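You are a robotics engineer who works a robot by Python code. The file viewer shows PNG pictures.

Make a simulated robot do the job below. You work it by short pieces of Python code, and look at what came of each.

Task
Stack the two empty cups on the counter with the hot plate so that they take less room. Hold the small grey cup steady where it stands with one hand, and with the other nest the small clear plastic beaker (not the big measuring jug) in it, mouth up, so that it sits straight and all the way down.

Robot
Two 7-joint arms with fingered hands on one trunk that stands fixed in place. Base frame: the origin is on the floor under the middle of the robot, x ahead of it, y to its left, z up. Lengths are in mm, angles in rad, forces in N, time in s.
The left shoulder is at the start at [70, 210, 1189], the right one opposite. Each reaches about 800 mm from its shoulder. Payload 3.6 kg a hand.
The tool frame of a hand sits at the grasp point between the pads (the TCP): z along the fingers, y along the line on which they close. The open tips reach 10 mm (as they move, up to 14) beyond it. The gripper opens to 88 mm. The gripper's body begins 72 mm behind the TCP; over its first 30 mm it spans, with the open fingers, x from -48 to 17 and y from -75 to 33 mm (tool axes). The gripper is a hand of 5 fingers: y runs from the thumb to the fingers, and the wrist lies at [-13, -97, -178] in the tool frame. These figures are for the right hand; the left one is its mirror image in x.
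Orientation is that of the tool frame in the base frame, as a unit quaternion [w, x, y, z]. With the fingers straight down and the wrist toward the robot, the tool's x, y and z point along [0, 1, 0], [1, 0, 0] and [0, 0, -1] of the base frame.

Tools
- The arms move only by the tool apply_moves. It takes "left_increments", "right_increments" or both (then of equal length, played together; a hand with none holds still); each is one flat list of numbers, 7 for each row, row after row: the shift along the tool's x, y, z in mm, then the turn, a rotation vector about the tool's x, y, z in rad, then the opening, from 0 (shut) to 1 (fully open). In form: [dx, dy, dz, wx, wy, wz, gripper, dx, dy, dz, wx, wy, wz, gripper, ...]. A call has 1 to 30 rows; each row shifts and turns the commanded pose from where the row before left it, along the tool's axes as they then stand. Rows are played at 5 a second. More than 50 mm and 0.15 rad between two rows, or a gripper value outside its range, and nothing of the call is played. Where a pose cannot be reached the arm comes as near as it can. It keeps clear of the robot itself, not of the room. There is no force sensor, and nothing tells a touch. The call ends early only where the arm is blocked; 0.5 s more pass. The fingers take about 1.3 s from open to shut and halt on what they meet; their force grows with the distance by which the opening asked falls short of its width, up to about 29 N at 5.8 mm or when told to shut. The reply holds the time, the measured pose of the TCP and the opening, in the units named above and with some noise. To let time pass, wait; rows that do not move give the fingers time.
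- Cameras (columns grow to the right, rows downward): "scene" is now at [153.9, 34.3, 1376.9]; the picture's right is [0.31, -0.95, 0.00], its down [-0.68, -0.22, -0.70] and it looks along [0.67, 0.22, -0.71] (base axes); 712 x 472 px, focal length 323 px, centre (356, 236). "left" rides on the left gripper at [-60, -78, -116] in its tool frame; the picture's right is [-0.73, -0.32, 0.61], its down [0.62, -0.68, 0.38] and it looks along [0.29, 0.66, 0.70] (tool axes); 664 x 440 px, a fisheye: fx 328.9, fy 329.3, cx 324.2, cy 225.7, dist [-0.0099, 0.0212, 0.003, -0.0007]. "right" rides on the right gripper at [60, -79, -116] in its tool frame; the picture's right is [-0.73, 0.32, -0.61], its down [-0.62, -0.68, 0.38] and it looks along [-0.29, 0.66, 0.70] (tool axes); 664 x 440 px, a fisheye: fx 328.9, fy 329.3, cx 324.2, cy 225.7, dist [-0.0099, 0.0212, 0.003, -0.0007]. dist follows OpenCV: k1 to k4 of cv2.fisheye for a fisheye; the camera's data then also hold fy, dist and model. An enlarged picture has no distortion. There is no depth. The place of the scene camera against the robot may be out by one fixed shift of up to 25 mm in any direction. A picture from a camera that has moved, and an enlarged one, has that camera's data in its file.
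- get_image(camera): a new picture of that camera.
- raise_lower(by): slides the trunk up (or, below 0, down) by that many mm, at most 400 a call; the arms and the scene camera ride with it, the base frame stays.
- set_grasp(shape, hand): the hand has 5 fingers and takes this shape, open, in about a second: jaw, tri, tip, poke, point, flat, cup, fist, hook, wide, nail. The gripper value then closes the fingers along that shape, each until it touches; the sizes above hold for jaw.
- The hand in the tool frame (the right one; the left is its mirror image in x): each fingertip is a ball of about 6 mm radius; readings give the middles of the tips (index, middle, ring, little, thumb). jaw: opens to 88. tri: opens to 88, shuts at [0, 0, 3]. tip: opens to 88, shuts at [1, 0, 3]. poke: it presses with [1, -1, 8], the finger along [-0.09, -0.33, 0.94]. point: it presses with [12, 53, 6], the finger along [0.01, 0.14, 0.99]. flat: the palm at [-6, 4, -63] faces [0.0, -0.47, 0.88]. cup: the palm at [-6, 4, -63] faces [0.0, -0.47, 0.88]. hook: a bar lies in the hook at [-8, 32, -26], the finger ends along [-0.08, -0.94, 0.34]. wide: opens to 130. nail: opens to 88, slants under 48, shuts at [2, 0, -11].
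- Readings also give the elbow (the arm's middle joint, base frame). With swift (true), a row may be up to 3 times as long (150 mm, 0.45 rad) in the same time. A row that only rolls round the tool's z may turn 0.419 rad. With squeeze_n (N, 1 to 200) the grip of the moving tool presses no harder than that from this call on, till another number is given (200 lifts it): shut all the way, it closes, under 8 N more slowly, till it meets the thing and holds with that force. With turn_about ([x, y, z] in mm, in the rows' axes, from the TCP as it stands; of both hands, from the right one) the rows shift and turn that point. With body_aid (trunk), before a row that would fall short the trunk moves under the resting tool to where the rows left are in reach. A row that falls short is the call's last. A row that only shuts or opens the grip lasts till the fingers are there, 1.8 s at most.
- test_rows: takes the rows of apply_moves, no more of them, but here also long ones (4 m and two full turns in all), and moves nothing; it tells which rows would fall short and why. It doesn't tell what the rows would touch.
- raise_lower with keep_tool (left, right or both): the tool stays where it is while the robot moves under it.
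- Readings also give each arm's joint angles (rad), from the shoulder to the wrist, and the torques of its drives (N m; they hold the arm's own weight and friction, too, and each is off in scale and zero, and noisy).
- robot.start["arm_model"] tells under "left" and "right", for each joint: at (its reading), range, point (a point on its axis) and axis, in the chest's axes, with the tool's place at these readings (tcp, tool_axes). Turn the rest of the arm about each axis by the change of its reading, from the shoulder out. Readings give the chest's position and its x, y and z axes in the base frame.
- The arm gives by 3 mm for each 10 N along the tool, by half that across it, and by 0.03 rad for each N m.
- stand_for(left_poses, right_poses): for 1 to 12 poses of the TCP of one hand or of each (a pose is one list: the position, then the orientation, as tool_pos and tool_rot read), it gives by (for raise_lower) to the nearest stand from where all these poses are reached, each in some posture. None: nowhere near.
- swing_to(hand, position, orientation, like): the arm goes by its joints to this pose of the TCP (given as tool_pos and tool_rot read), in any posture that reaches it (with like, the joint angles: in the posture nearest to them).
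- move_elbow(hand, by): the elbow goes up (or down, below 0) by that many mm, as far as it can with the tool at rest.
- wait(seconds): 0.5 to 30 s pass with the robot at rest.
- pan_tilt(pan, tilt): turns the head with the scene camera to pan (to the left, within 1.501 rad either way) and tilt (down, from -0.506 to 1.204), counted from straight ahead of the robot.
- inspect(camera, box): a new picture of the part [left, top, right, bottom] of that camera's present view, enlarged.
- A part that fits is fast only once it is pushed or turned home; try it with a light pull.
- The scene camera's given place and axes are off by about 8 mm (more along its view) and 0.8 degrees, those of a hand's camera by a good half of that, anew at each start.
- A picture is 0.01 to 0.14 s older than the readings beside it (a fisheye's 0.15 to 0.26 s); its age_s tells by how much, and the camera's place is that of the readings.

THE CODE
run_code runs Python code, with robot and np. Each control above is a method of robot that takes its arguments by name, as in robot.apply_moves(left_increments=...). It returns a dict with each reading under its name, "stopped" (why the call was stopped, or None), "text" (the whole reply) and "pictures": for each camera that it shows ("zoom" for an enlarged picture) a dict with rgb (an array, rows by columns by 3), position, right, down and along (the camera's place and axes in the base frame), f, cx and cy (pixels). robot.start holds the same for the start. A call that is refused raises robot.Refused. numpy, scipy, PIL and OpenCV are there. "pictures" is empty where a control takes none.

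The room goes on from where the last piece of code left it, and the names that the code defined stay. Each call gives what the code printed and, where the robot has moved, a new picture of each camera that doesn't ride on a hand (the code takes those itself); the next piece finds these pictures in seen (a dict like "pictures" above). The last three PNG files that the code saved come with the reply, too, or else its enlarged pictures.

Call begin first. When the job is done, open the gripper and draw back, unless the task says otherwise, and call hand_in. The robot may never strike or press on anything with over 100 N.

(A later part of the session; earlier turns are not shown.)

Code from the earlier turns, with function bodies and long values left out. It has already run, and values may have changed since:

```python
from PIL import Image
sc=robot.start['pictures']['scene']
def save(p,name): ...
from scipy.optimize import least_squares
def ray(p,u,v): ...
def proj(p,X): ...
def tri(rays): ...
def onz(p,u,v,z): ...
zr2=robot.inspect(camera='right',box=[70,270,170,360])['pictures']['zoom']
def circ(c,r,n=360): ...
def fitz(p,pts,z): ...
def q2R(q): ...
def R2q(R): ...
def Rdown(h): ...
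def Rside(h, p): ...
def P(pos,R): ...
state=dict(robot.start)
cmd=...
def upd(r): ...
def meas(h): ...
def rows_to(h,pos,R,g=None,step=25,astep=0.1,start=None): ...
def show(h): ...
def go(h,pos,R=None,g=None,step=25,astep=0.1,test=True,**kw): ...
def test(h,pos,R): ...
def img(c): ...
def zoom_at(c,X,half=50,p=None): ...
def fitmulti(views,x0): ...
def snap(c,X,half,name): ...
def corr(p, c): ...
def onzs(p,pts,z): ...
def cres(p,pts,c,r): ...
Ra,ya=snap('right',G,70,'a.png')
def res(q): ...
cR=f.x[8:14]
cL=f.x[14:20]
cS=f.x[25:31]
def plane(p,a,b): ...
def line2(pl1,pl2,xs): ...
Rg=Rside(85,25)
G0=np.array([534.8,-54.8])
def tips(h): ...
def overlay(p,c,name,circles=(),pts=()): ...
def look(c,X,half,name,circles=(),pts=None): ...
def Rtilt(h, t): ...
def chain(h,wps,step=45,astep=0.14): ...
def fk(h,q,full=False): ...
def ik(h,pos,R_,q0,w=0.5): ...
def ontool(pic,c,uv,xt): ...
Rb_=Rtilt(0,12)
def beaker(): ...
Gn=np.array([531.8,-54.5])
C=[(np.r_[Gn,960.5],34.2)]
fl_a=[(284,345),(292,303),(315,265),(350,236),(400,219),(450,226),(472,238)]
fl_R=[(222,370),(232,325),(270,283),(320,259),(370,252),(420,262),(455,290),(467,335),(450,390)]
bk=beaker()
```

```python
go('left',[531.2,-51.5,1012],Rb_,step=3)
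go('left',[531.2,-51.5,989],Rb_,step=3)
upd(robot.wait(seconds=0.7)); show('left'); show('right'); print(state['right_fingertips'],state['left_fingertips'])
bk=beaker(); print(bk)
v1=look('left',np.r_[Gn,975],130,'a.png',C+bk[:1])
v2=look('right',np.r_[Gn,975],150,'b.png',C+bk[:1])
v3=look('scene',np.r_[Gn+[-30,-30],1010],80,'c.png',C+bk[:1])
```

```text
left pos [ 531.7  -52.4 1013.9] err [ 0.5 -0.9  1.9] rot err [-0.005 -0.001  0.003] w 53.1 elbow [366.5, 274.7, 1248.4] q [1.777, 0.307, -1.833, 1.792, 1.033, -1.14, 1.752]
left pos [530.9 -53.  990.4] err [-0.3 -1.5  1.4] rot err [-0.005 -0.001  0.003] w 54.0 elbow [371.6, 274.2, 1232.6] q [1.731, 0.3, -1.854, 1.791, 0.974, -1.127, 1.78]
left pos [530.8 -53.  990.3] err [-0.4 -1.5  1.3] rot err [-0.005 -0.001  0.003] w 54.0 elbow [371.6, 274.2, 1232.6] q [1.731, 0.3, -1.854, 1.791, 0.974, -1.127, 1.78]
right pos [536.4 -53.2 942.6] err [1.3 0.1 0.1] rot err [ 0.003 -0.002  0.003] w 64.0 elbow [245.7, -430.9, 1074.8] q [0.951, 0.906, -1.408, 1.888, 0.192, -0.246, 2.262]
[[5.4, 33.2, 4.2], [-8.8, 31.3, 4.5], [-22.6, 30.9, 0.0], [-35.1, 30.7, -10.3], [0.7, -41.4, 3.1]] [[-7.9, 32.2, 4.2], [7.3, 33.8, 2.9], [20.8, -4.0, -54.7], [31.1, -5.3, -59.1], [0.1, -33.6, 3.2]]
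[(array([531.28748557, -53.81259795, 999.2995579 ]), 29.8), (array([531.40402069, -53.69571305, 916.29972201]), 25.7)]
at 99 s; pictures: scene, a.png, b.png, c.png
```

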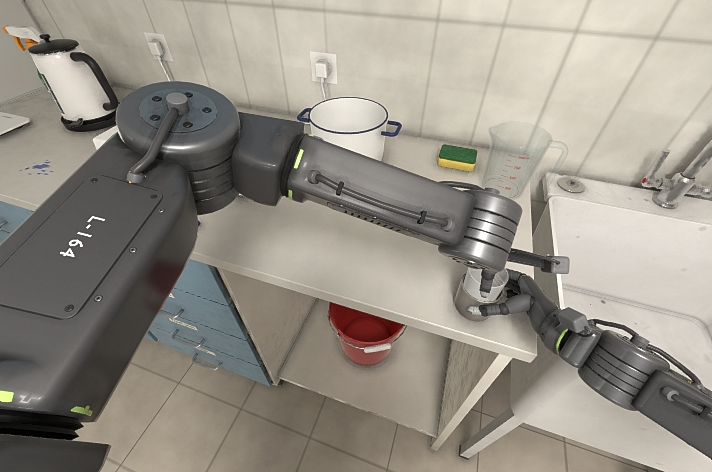

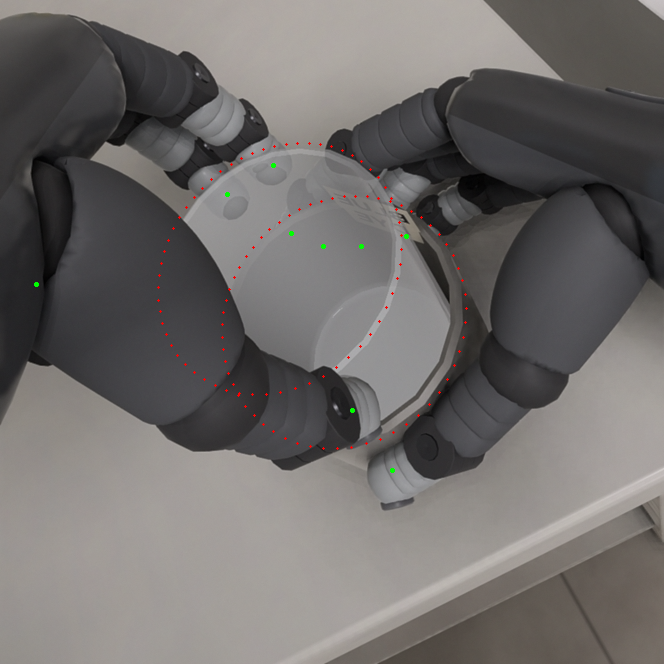

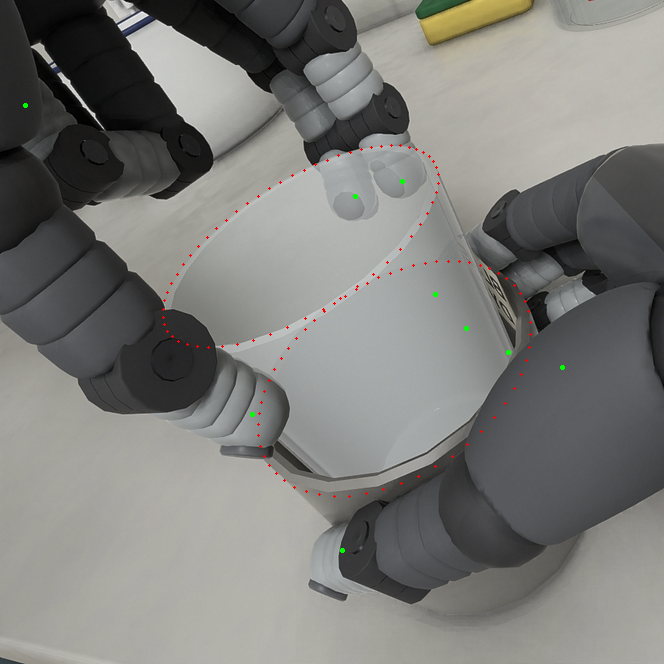

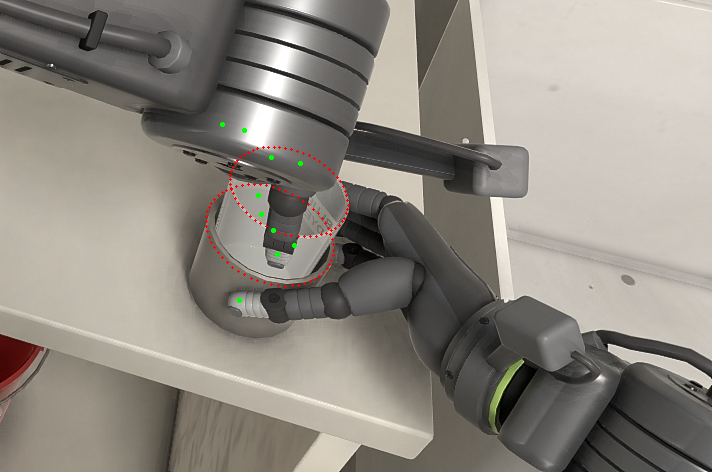

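```python
seq=[]
box=[150,110,400,360]
def rec():
    upd(robot.wait(seconds=0.5))
    z=robot.inspect(camera='right',box=box)['pictures']['zoom']; l=robot.inspect(camera='left',box=[260,170,480,390])['pictures']['zoom']
    seq.append((meas('left')[0],z,l,state['left_joint torques'])); print(meas('left')[0],state['left_joint torques'],state['right_tool_pos'])
rec()
for zt in (983,980,978):
    go('left',[531.8,-51.8,zt],Rb_,step=2); rec()
Image.fromarray(np.vstack([np.hstack([seq[0][1]['rgb'],seq[1][1]['rgb']]),np.hstack([seq[2][1]['rgb'],seq[3][1]['rgb']])])).save('a.png')
Image.fromarray(np.vstack([np.hstack([seq[0][2]['rgb'],seq[1][2]['rgb']]),np.hstack([seq[2][2]['rgb'],seq[3][2]['rgb']])])).save('b.png')
```

```text
[530.8 -53.  990.3] [10.52, -0.28, 8.72, -0.91, -0.59, 0.0, -0.09] [536.4, -53.2, 942.6]
left pos [531.  -53.5 983.5] err [-0.8 -1.7  0.5] rot err [-0.005 -0.001  0.003] w 54.0 elbow [369.8, 275.8, 1231.9] q [1.719, 0.298, -1.857, 1.787, 0.96, -1.124, 1.785]
[530.9 -53.5 983.5] [10.71, -0.47, 8.72, -0.99, -0.56, 0.01, -0.08] [536.4, -53.2, 942.6]
left pos [531.8 -53.1 981.5] err [ 0.  -1.3  1.5] rot err [-0.006  0.001  0.006] w 54.0 elbow [370.2, 272.4, 1228.8] q [1.714, 0.297, -1.859, 1.782, 0.955, -1.121, 1.785]
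[531.6 -53.3 981.1] [9.54, -0.53, 7.29, -0.72, -0.31, -0.12, -0.13] [536.1, -53.0, 942.6]
left pos [531.8 -54.1 980.8] err [ 0.  -2.3  2.8] rot err [-0.003  0.     0.004] w 54.0 elbow [370.2, 272.4, 1228.8] q [1.712, 0.297, -1.861, 1.782, 0.953, -1.121, 1.787]
[531.5 -53.9 980.3] [8.56, -0.2, 5.92, -0.18, -0.12, -0.23, -0.14] [536.2, -53.0, 942.7]
at 103 s; pictures: scene, a.png, b.png
```

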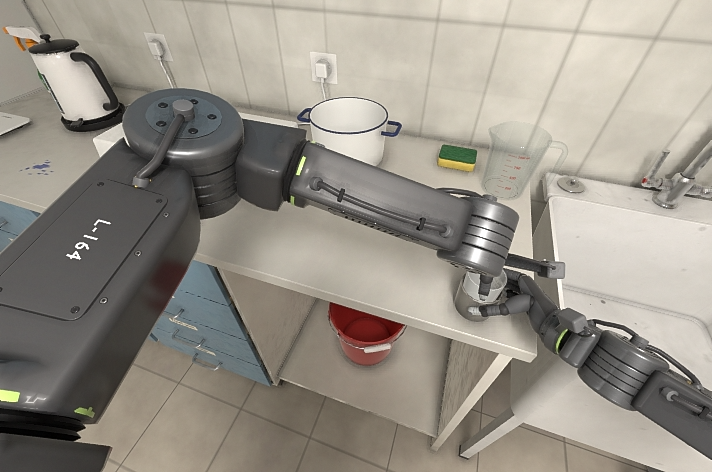

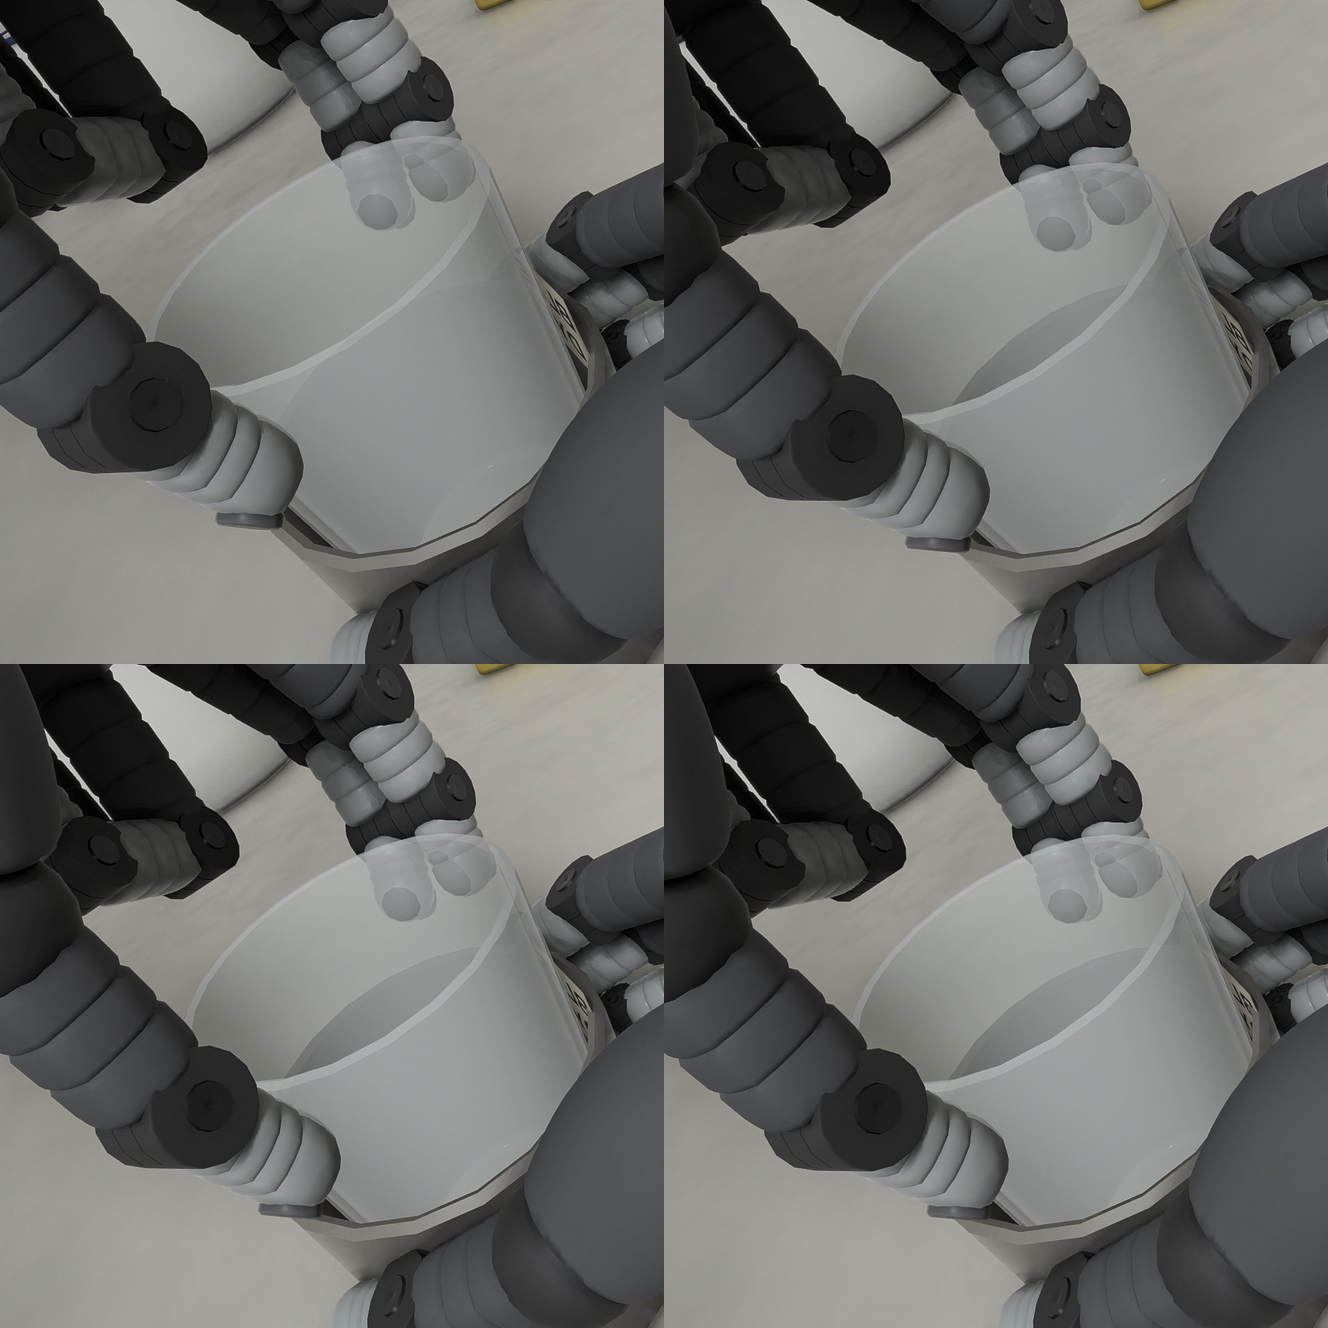

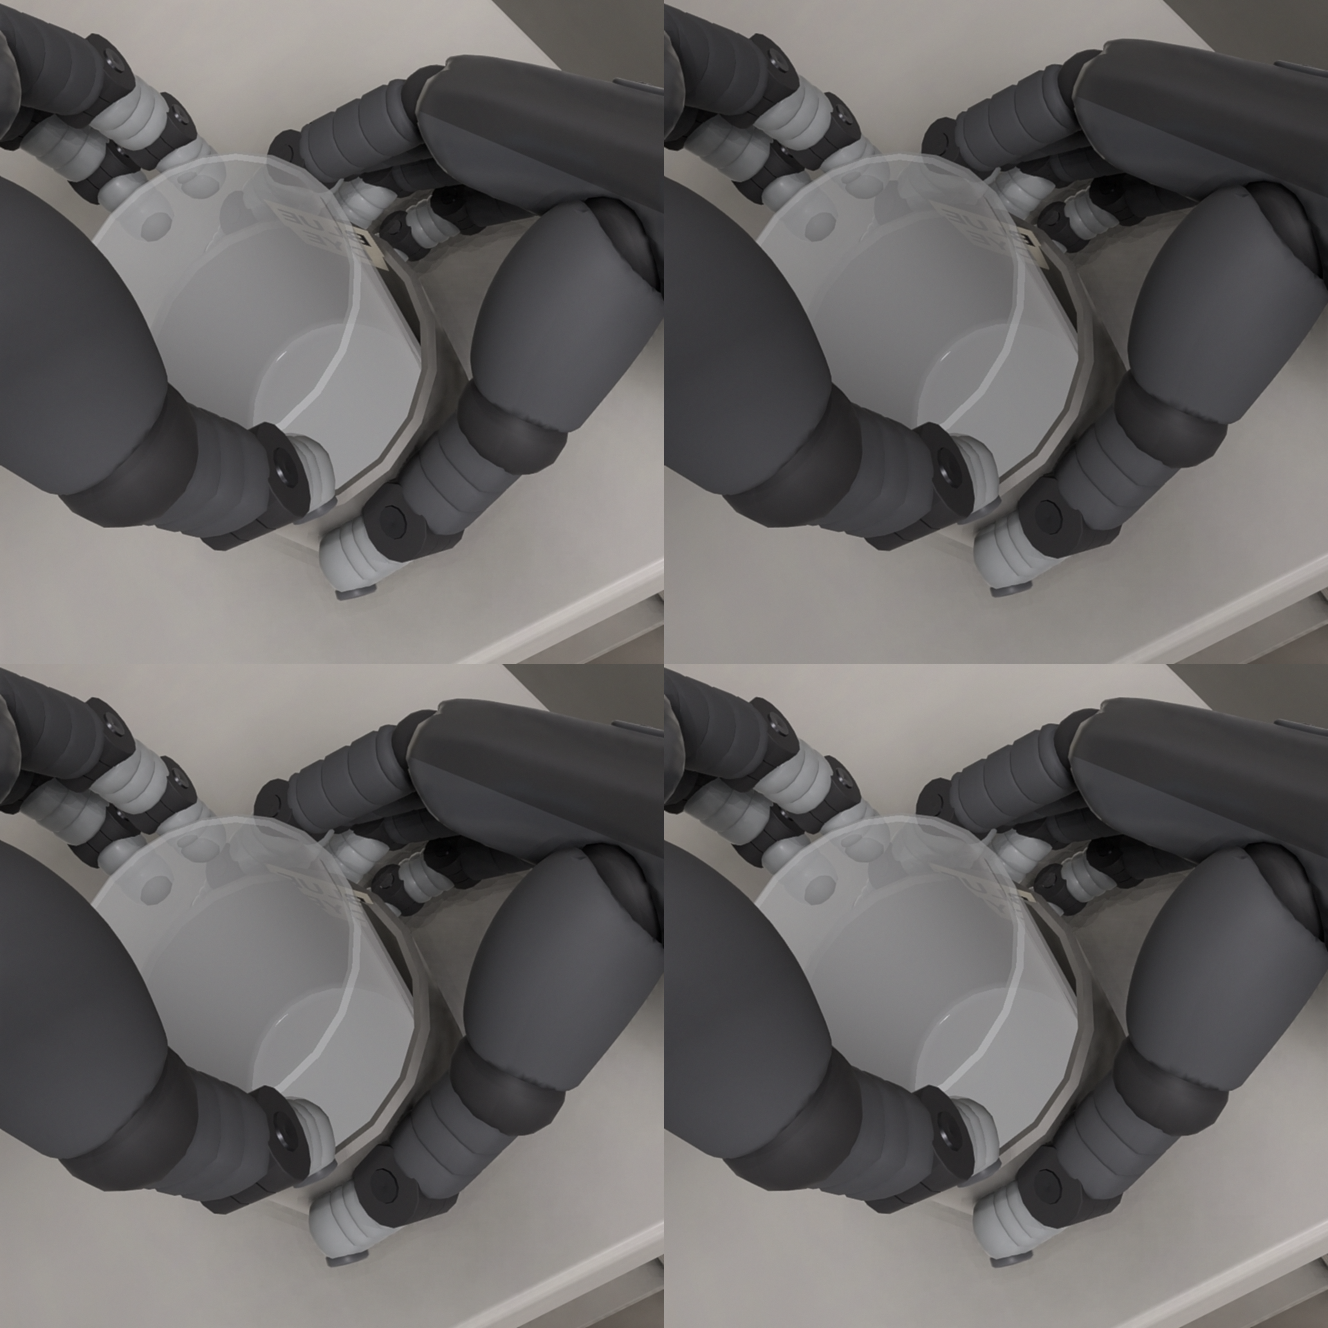

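```python
go('left',[531.8,-51.8,980],Rb_,step=2)
go('left',cmd['left'][0],Rb_,g=0.85)
upd(robot.wait(seconds=0.7)); print(state['left_fingertips'],state['left_gripper_width'])
z=robot.inspect(camera='right',box=box)['pictures']['zoom']; save(z,'a.png')
assert state['left_gripper_width']>68
go('left',[531.8,-51.8,1030],Rb_,step=5)
upd(robot.wait(seconds=0.5)); show('right')
z=robot.inspect(camera='right',box=box)['pictures']['zoom']; save(z,'b.png'); zfinR=z
v1=look('left',np.r_[Gn,970],85,'c.png',[],pts=[]); zfinL=v1
```

```text
left pos [531.3 -53.9 980.9] err [-0.5 -2.1  0.9] rot err [-0.003 -0.002  0.005] w 53.7 elbow [372.9, 276.2, 1227.1] q [1.712, 0.297, -1.859, 1.784, 0.951, -1.122, 1.787]
left pos [530.6 -55.2 980.6] err [-1.2 -3.4  0.6] rot err [-0.003 -0.002  0.005] w 75.6 elbow [371.1, 276.1, 1227.2] q [1.712, 0.297, -1.859, 1.785, 0.951, -1.122, 1.789]
[[-7.2, 43.9, 4.3], [8.1, 42.7, 3.2], [20.7, -5.7, -45.8], [31.1, -7.3, -52.3], [-0.2, -43.9, 3.5]] 75.6
left pos [ 531.   -51.7 1030.6] err [-0.8  0.1  0.6] rot err [-0.003 -0.002  0.005] w 75.6 elbow [364.0, 275.5, 1254.9] q [1.796, 0.314, -1.801, 1.796, 1.066, -1.164, 1.726]
right pos [536.3 -53.2 942.8] err [1.2 0.1 0.3] rot err [ 0.005 -0.003  0.002] w 62.6 elbow [244.7, -432.0, 1075.8] q [0.948, 0.904, -1.407, 1.885, 0.188, -0.244, 2.262]
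at 109 s; pictures: scene, a.png, b.png, c.png
```

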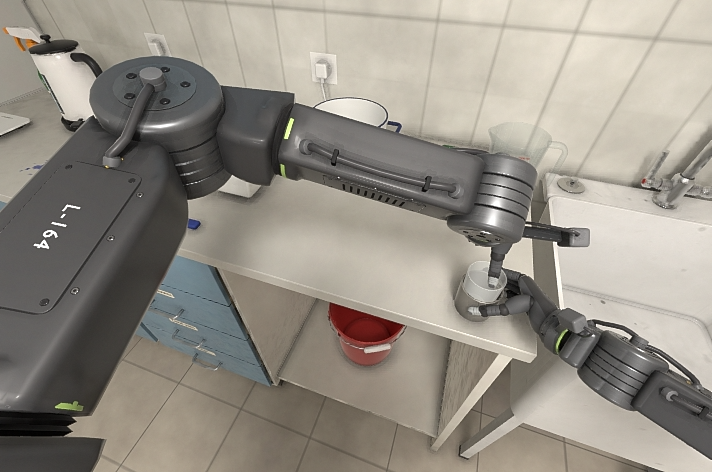

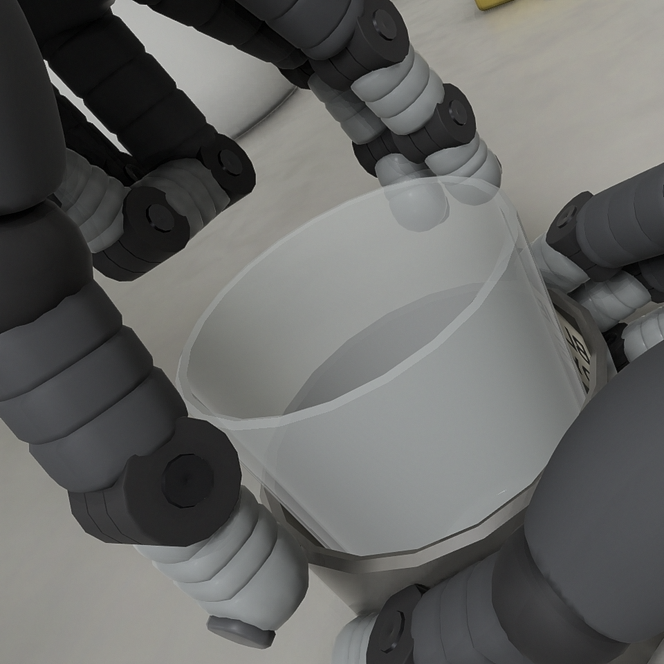

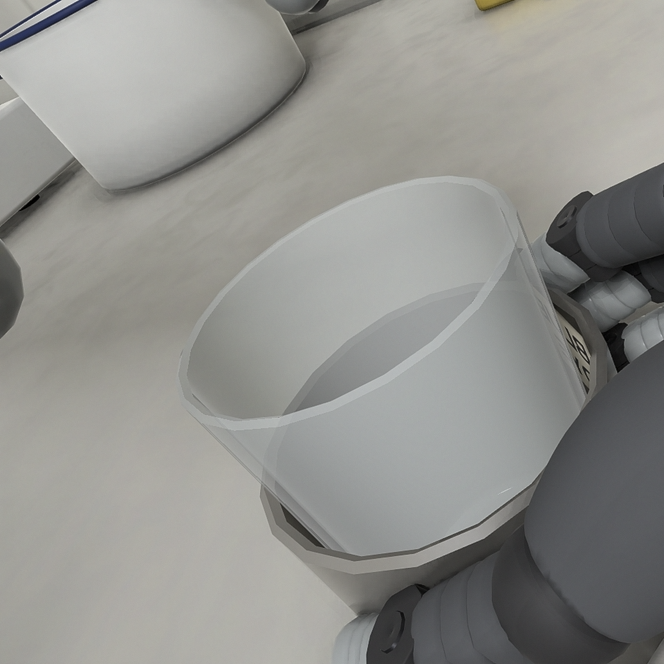

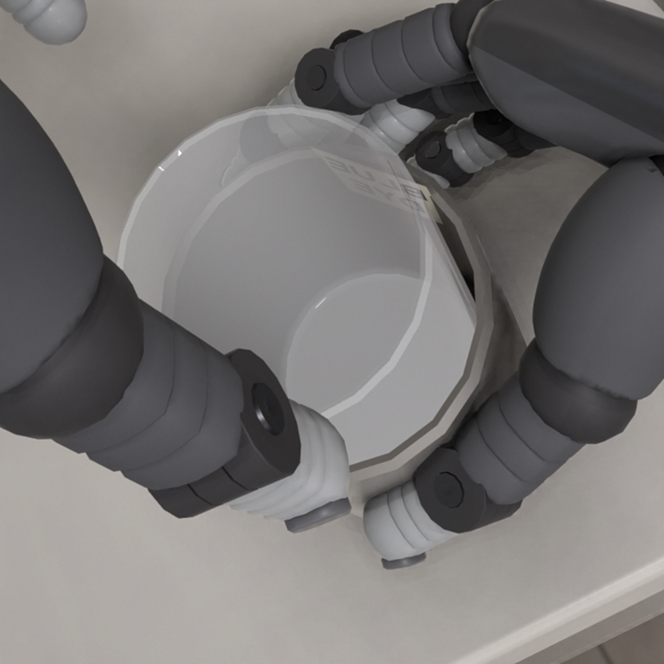

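```python
go('left',[531.8,-51.8,1075],Rb_,step=10)
test('left',[545,60,1090],Rtilt(-30,12))
go('left',[545,60,1090],Rtilt(-30,12),step=12,astep=0.05,g=1.0)
go('right',cmd['right'][0],Rg,g=1.0)
upd(robot.wait(seconds=0.7)); print(state['right_fingertips'])
go('right',cmd['right'][0]+[-3,-1,1],Rg,step=2)
upd(robot.wait(seconds=0.5))
v3=look('scene',np.r_[Gn,960],45,'a.png',[],pts=[])
v1=look('left',np.r_[Gn,950],90,'b.png',[],pts=[])
test('right',cmd['right'][0]-110*Rg[:,2],Rg)
```

```text
left pos [ 531.   -52.7 1076.5] err [-0.8 -0.9  1.5] rot err [-0.003 -0.002  0.005] w 75.6 elbow [360.4, 279.3, 1276.8] q [1.857, 0.319, -1.731, 1.778, 1.166, -1.215, 1.656]
every row is in reach
left fingertips at the last pose, as now bent (base frame): [[579.0, 30.0, 1089.0], [585.0, 44.0, 1086.0], [554.0, 88.0, 1132.0], [559.0, 98.0, 1135.0], [506.0, 80.0, 1088.0]]
left pos [ 545.2   60.5 1091.9] err [0.2 0.5 1.9] rot err [ 0.002  0.002 -0.003] w 83.0 elbow [316.7, 387.9, 1247.9] q [1.78, 0.719, -1.627, 1.777, 1.541, -0.97, 0.66]
right pos [535.4 -51.8 942.4] err [ 0.3  1.5 -0.1] rot err [ 0.005 -0.003  0.002] w 82.9 elbow [244.7, -432.0, 1075.8] q [0.948, 0.904, -1.407, 1.885, 0.19, -0.244, 2.262]
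[[4.6, 48.5, 2.2], [-9.0, 49.5, 3.4], [-23.1, 50.4, 0.1], [-34.7, 45.8, -15.1], [-0.4, -50.1, 1.3]]
right pos [532.  -53.4 942. ] err [-0.1  0.9 -1.5] rot err [ 0.005 -0.003  0.002] w 82.9 elbow [243.4, -435.9, 1075.0] q [0.939, 0.913, -1.4, 1.901, 0.187, -0.25, 2.262]
every row is in reach
right fingertips at the last pose, as now bent (base frame): [[572.0, -154.0, 993.0], [573.0, -159.0, 980.0], [572.0, -167.0, 968.0], [565.0, -185.0, 964.0], [473.0, -148.0, 989.0]]
at 120 s; pictures: scene, a.png, b.png
```

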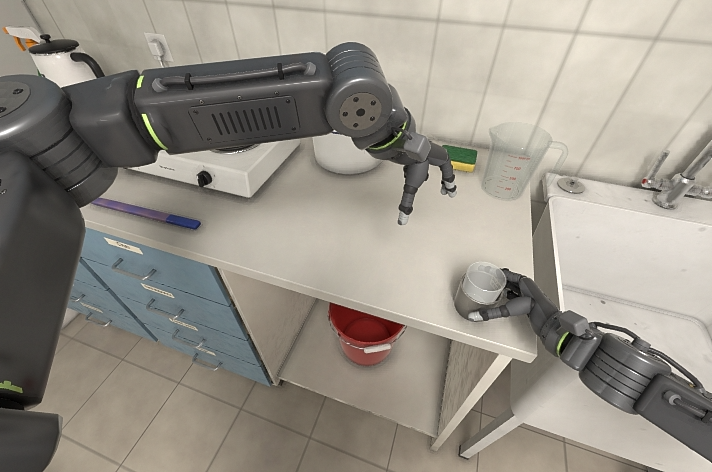

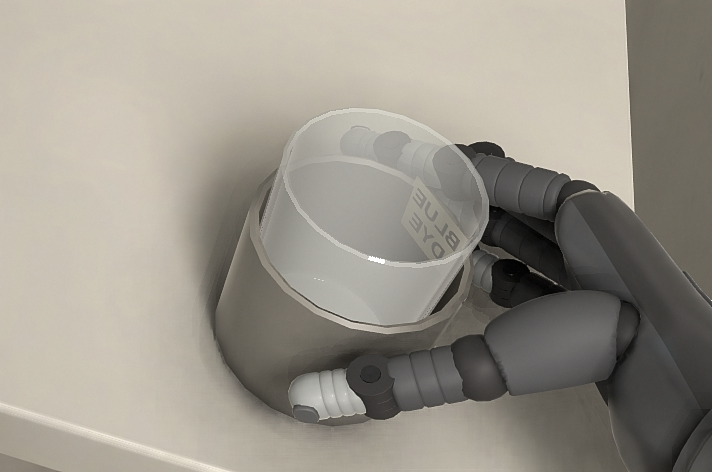

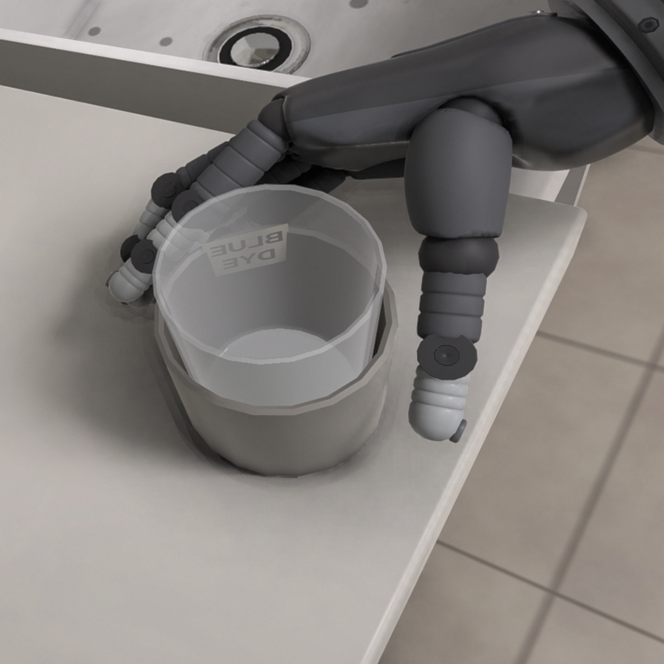

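```python
p=cmd['right'][0]
go('right',p-50*Rg[:,2],Rg,step=5)
go('right',p-110*Rg[:,2],Rg,step=8)
upd(robot.wait(seconds=0.7))
fR=look('right',np.r_[Gn,950],100,'a.png',[],pts=[])
fL=look('left',np.r_[Gn,950],65,'b.png',[],pts=[])
fS=robot.inspect(camera='scene',box=[430,250,530,330])['pictures']['zoom']; save(fS,'c.png')
```

```text
right pos [528.2 -97.9 963.8] err [ 0.   1.6 -0.8] rot err [ 0.005 -0.003  0.002] w 82.9 elbow [223.4, -459.6, 1109.4] q [1.04, 1.056, -1.475, 1.944, 0.288, -0.159, 2.234]
right pos [ 524.1 -153.3  988.8] err [ 0.6  0.3 -1.2] rot err [ 0.005 -0.003  0.002] w 82.9 elbow [201.4, -482.6, 1153.2] q [1.3, 1.21, -1.721, 1.962, 0.415, -0.012, 2.203]
at 126 s; pictures: scene, a.png, b.png, c.png
```

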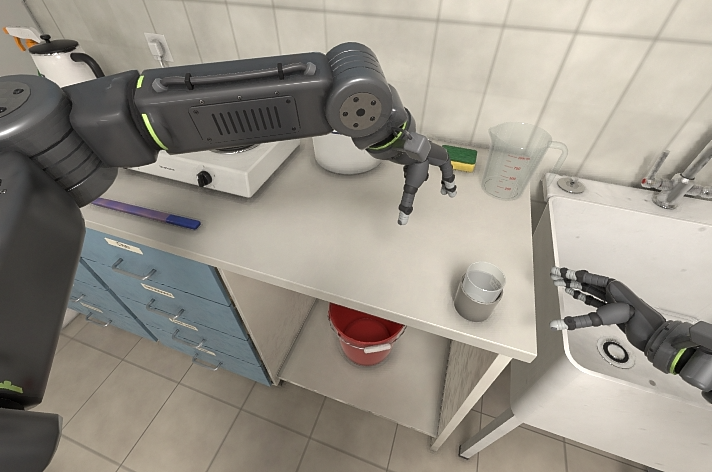

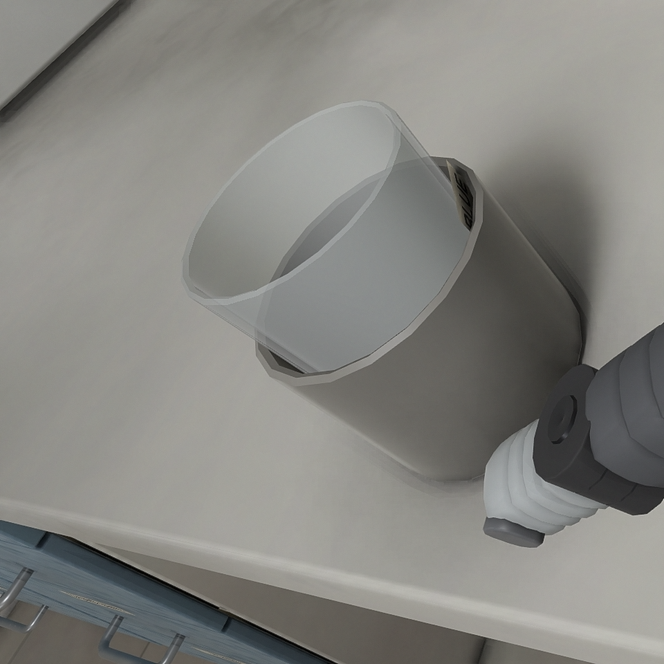

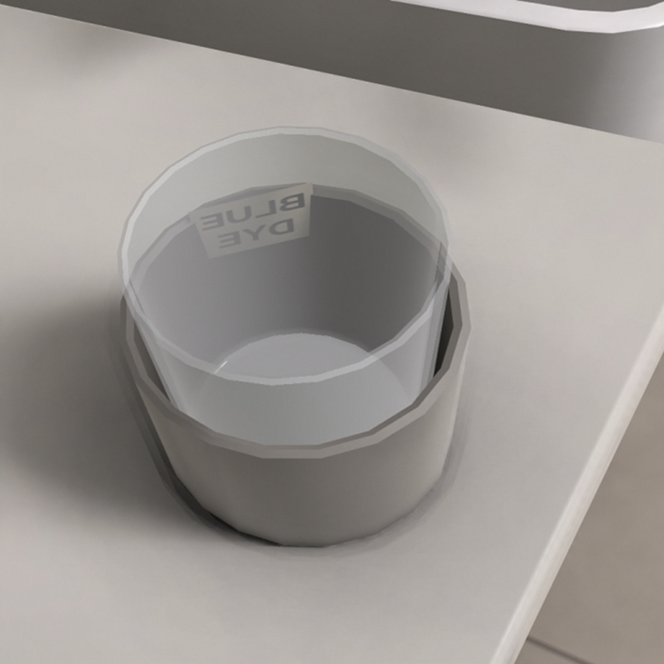

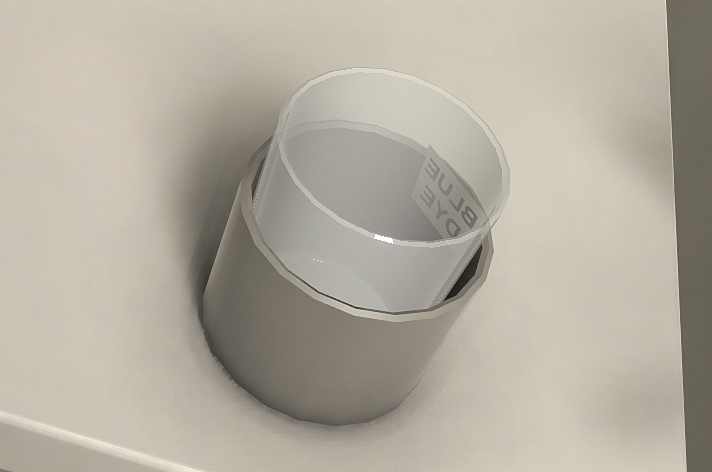

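```python
bR=[(182,265),(192,232),(212,202),(240,168),(272,141),(305,119),(338,104),(365,100),(388,107),(401,130),(398,160),(383,192),(358,226),(325,256),(288,281),(252,298),(218,305),(192,294)]
bL=[(118,255),(125,215),(152,180),(195,150),(240,133),(290,126),(335,132),(385,150),(425,178),(448,215),(454,255),(446,295),(415,335),(375,364),(325,381),(275,385),(225,379),(175,355),(135,312)]
bS=[(276,135),(283,105),(302,83),(330,71),(362,67),(400,73),(440,89),(475,112),(500,142),(511,180),(505,210),(485,233),(455,245),(415,247),(370,239),(330,220),(297,190),(280,160)]
gR=[(255,345),(257,358),(271,377),(297,386),(331,382),(371,364),(411,334),(447,294),(473,250),(484,214),(482,188),(471,168),(454,158)]
gL=[(120,320),(126,360),(148,400),(183,432),(228,453),(278,459),(328,457),(378,443),(421,416),(452,378),(470,330),(466,285)]
gS=[(240,190),(243,220),(257,250),(283,279),(316,301),(356,316),(397,322),(434,317),(464,302),(485,279),(494,252),(249,163)]
def fit3(views,x0):
    def res(q):
        n=np.array([q[4],q[5],1.]);n/=np.linalg.norm(n);out=[]
        for p,pts in views:
            for u,v in pts:
                o,d=ray(p,u,v);X=o+d*((q[:3]-o)@n)/(d@n);out.append(np.linalg.norm(X-q[:3])-q[3])
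        return out
    f=least_squares(res,x0+[0,0]);return np.round(f.x[:4],1),'tilt deg',np.round(np.degrees(f.x[4:]),1),round(float(np.std(f.fun)),2)
print('beaker rim',fit3([(corr(fR,cR),bR),(corr(fL,cL),bL),(corr(fS,cS),bS)],[531,-55,989,30]))
print('grey rim',fit3([(corr(fR,cR),gR),(corr(fL,cL),gL),(corr(fS,cS),gS)],[531,-55,960,34]))
test('right',[480,-240,1080],Rg); go('right',[480,-240,1080],Rg,step=12)
test('left',[480,300,1150],Rtilt(-20,20)); go('left',[480,300,1150],Rtilt(-20,20),step=15,astep=0.05)
upd(robot.wait(seconds=1.5))
e1=robot.inspect(camera='scene',box=[430,250,530,330])['pictures']['zoom']; save(e1,'a.png')
e0=img('scene'); Image.fromarray(np.vstack([sc['rgb'],e0['rgb']])).save('b.png')
```

```text
beaker rim (array([530.6, -52.7, 988.7,  30.1]), 'tilt deg', array([-0.5, -0.6]), 0.9)
grey rim (array([531.1, -53.2, 960.3,  34.2]), 'tilt deg', array([-0.8, -1.2]), 0.96)
every row is in reach
right fingertips at the last pose, as now bent (base frame): [[528.0, -240.0, 1083.0], [529.0, -245.0, 1070.0], [528.0, -254.0, 1058.0], [521.0, -272.0, 1054.0], [429.0, -234.0, 1079.0]]
right pos [ 479.6 -240.  1078.7] err [-0.4  0.  -1.3] rot err [ 0.005 -0.003  0.002] w 82.9 elbow [95.2, -496.7, 1093.1] q [-0.024, 1.216, 0.073, 2.077, 1.822, -0.639, 0.73]
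every row is in reach
left fingertips at the last pose, as now bent (base frame): [[523.0, 275.0, 1152.0], [529.0, 288.0, 1146.0], [486.0, 335.0, 1187.0], [489.0, 346.0, 1189.0], [433.0, 316.0, 1150.0]]
left pos [ 479.3  301.  1150. ] err [-0.7  1.   0. ] rot err [ 0.004  0.002 -0.002] w 83.0 elbow [153.3, 507.6, 1216.3] q [1.775, 1.372, -1.421, 1.84, 1.906, -1.204, 0.255]
at 136 s; pictures: scene, a.png, b.png
```

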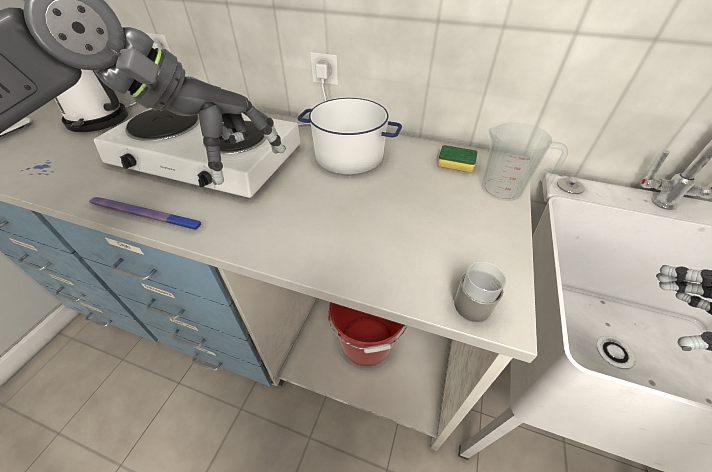

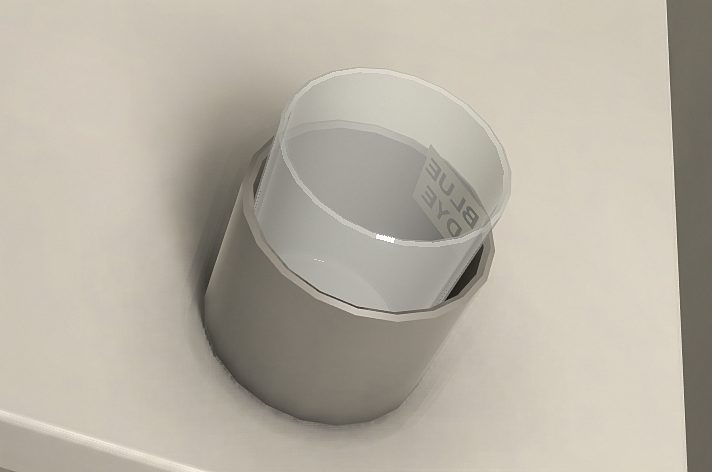

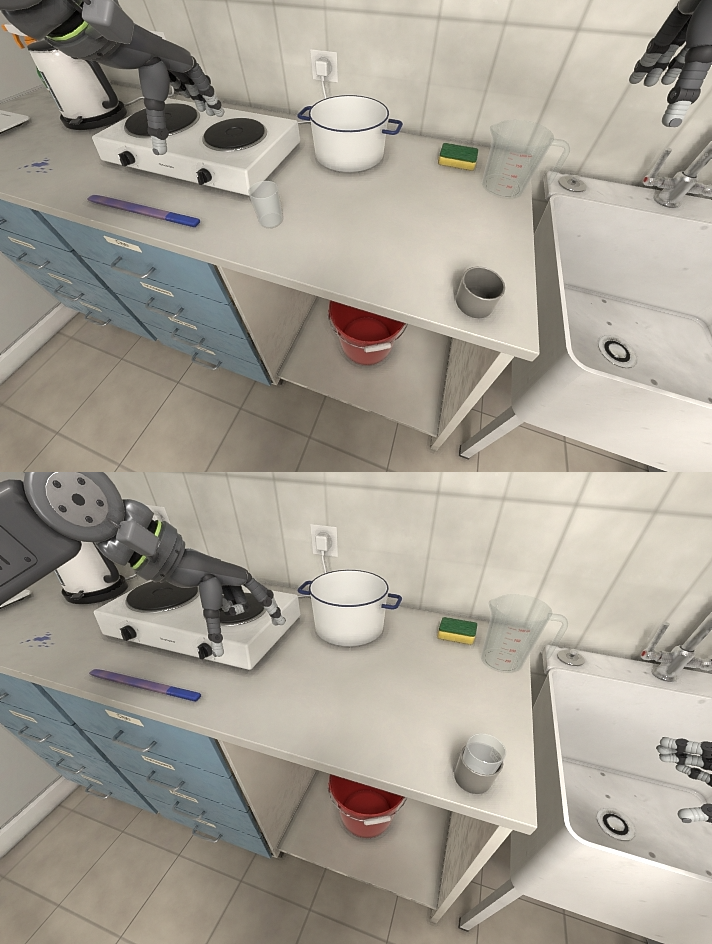

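Request:
hand_in()

```text
Handed in.
```

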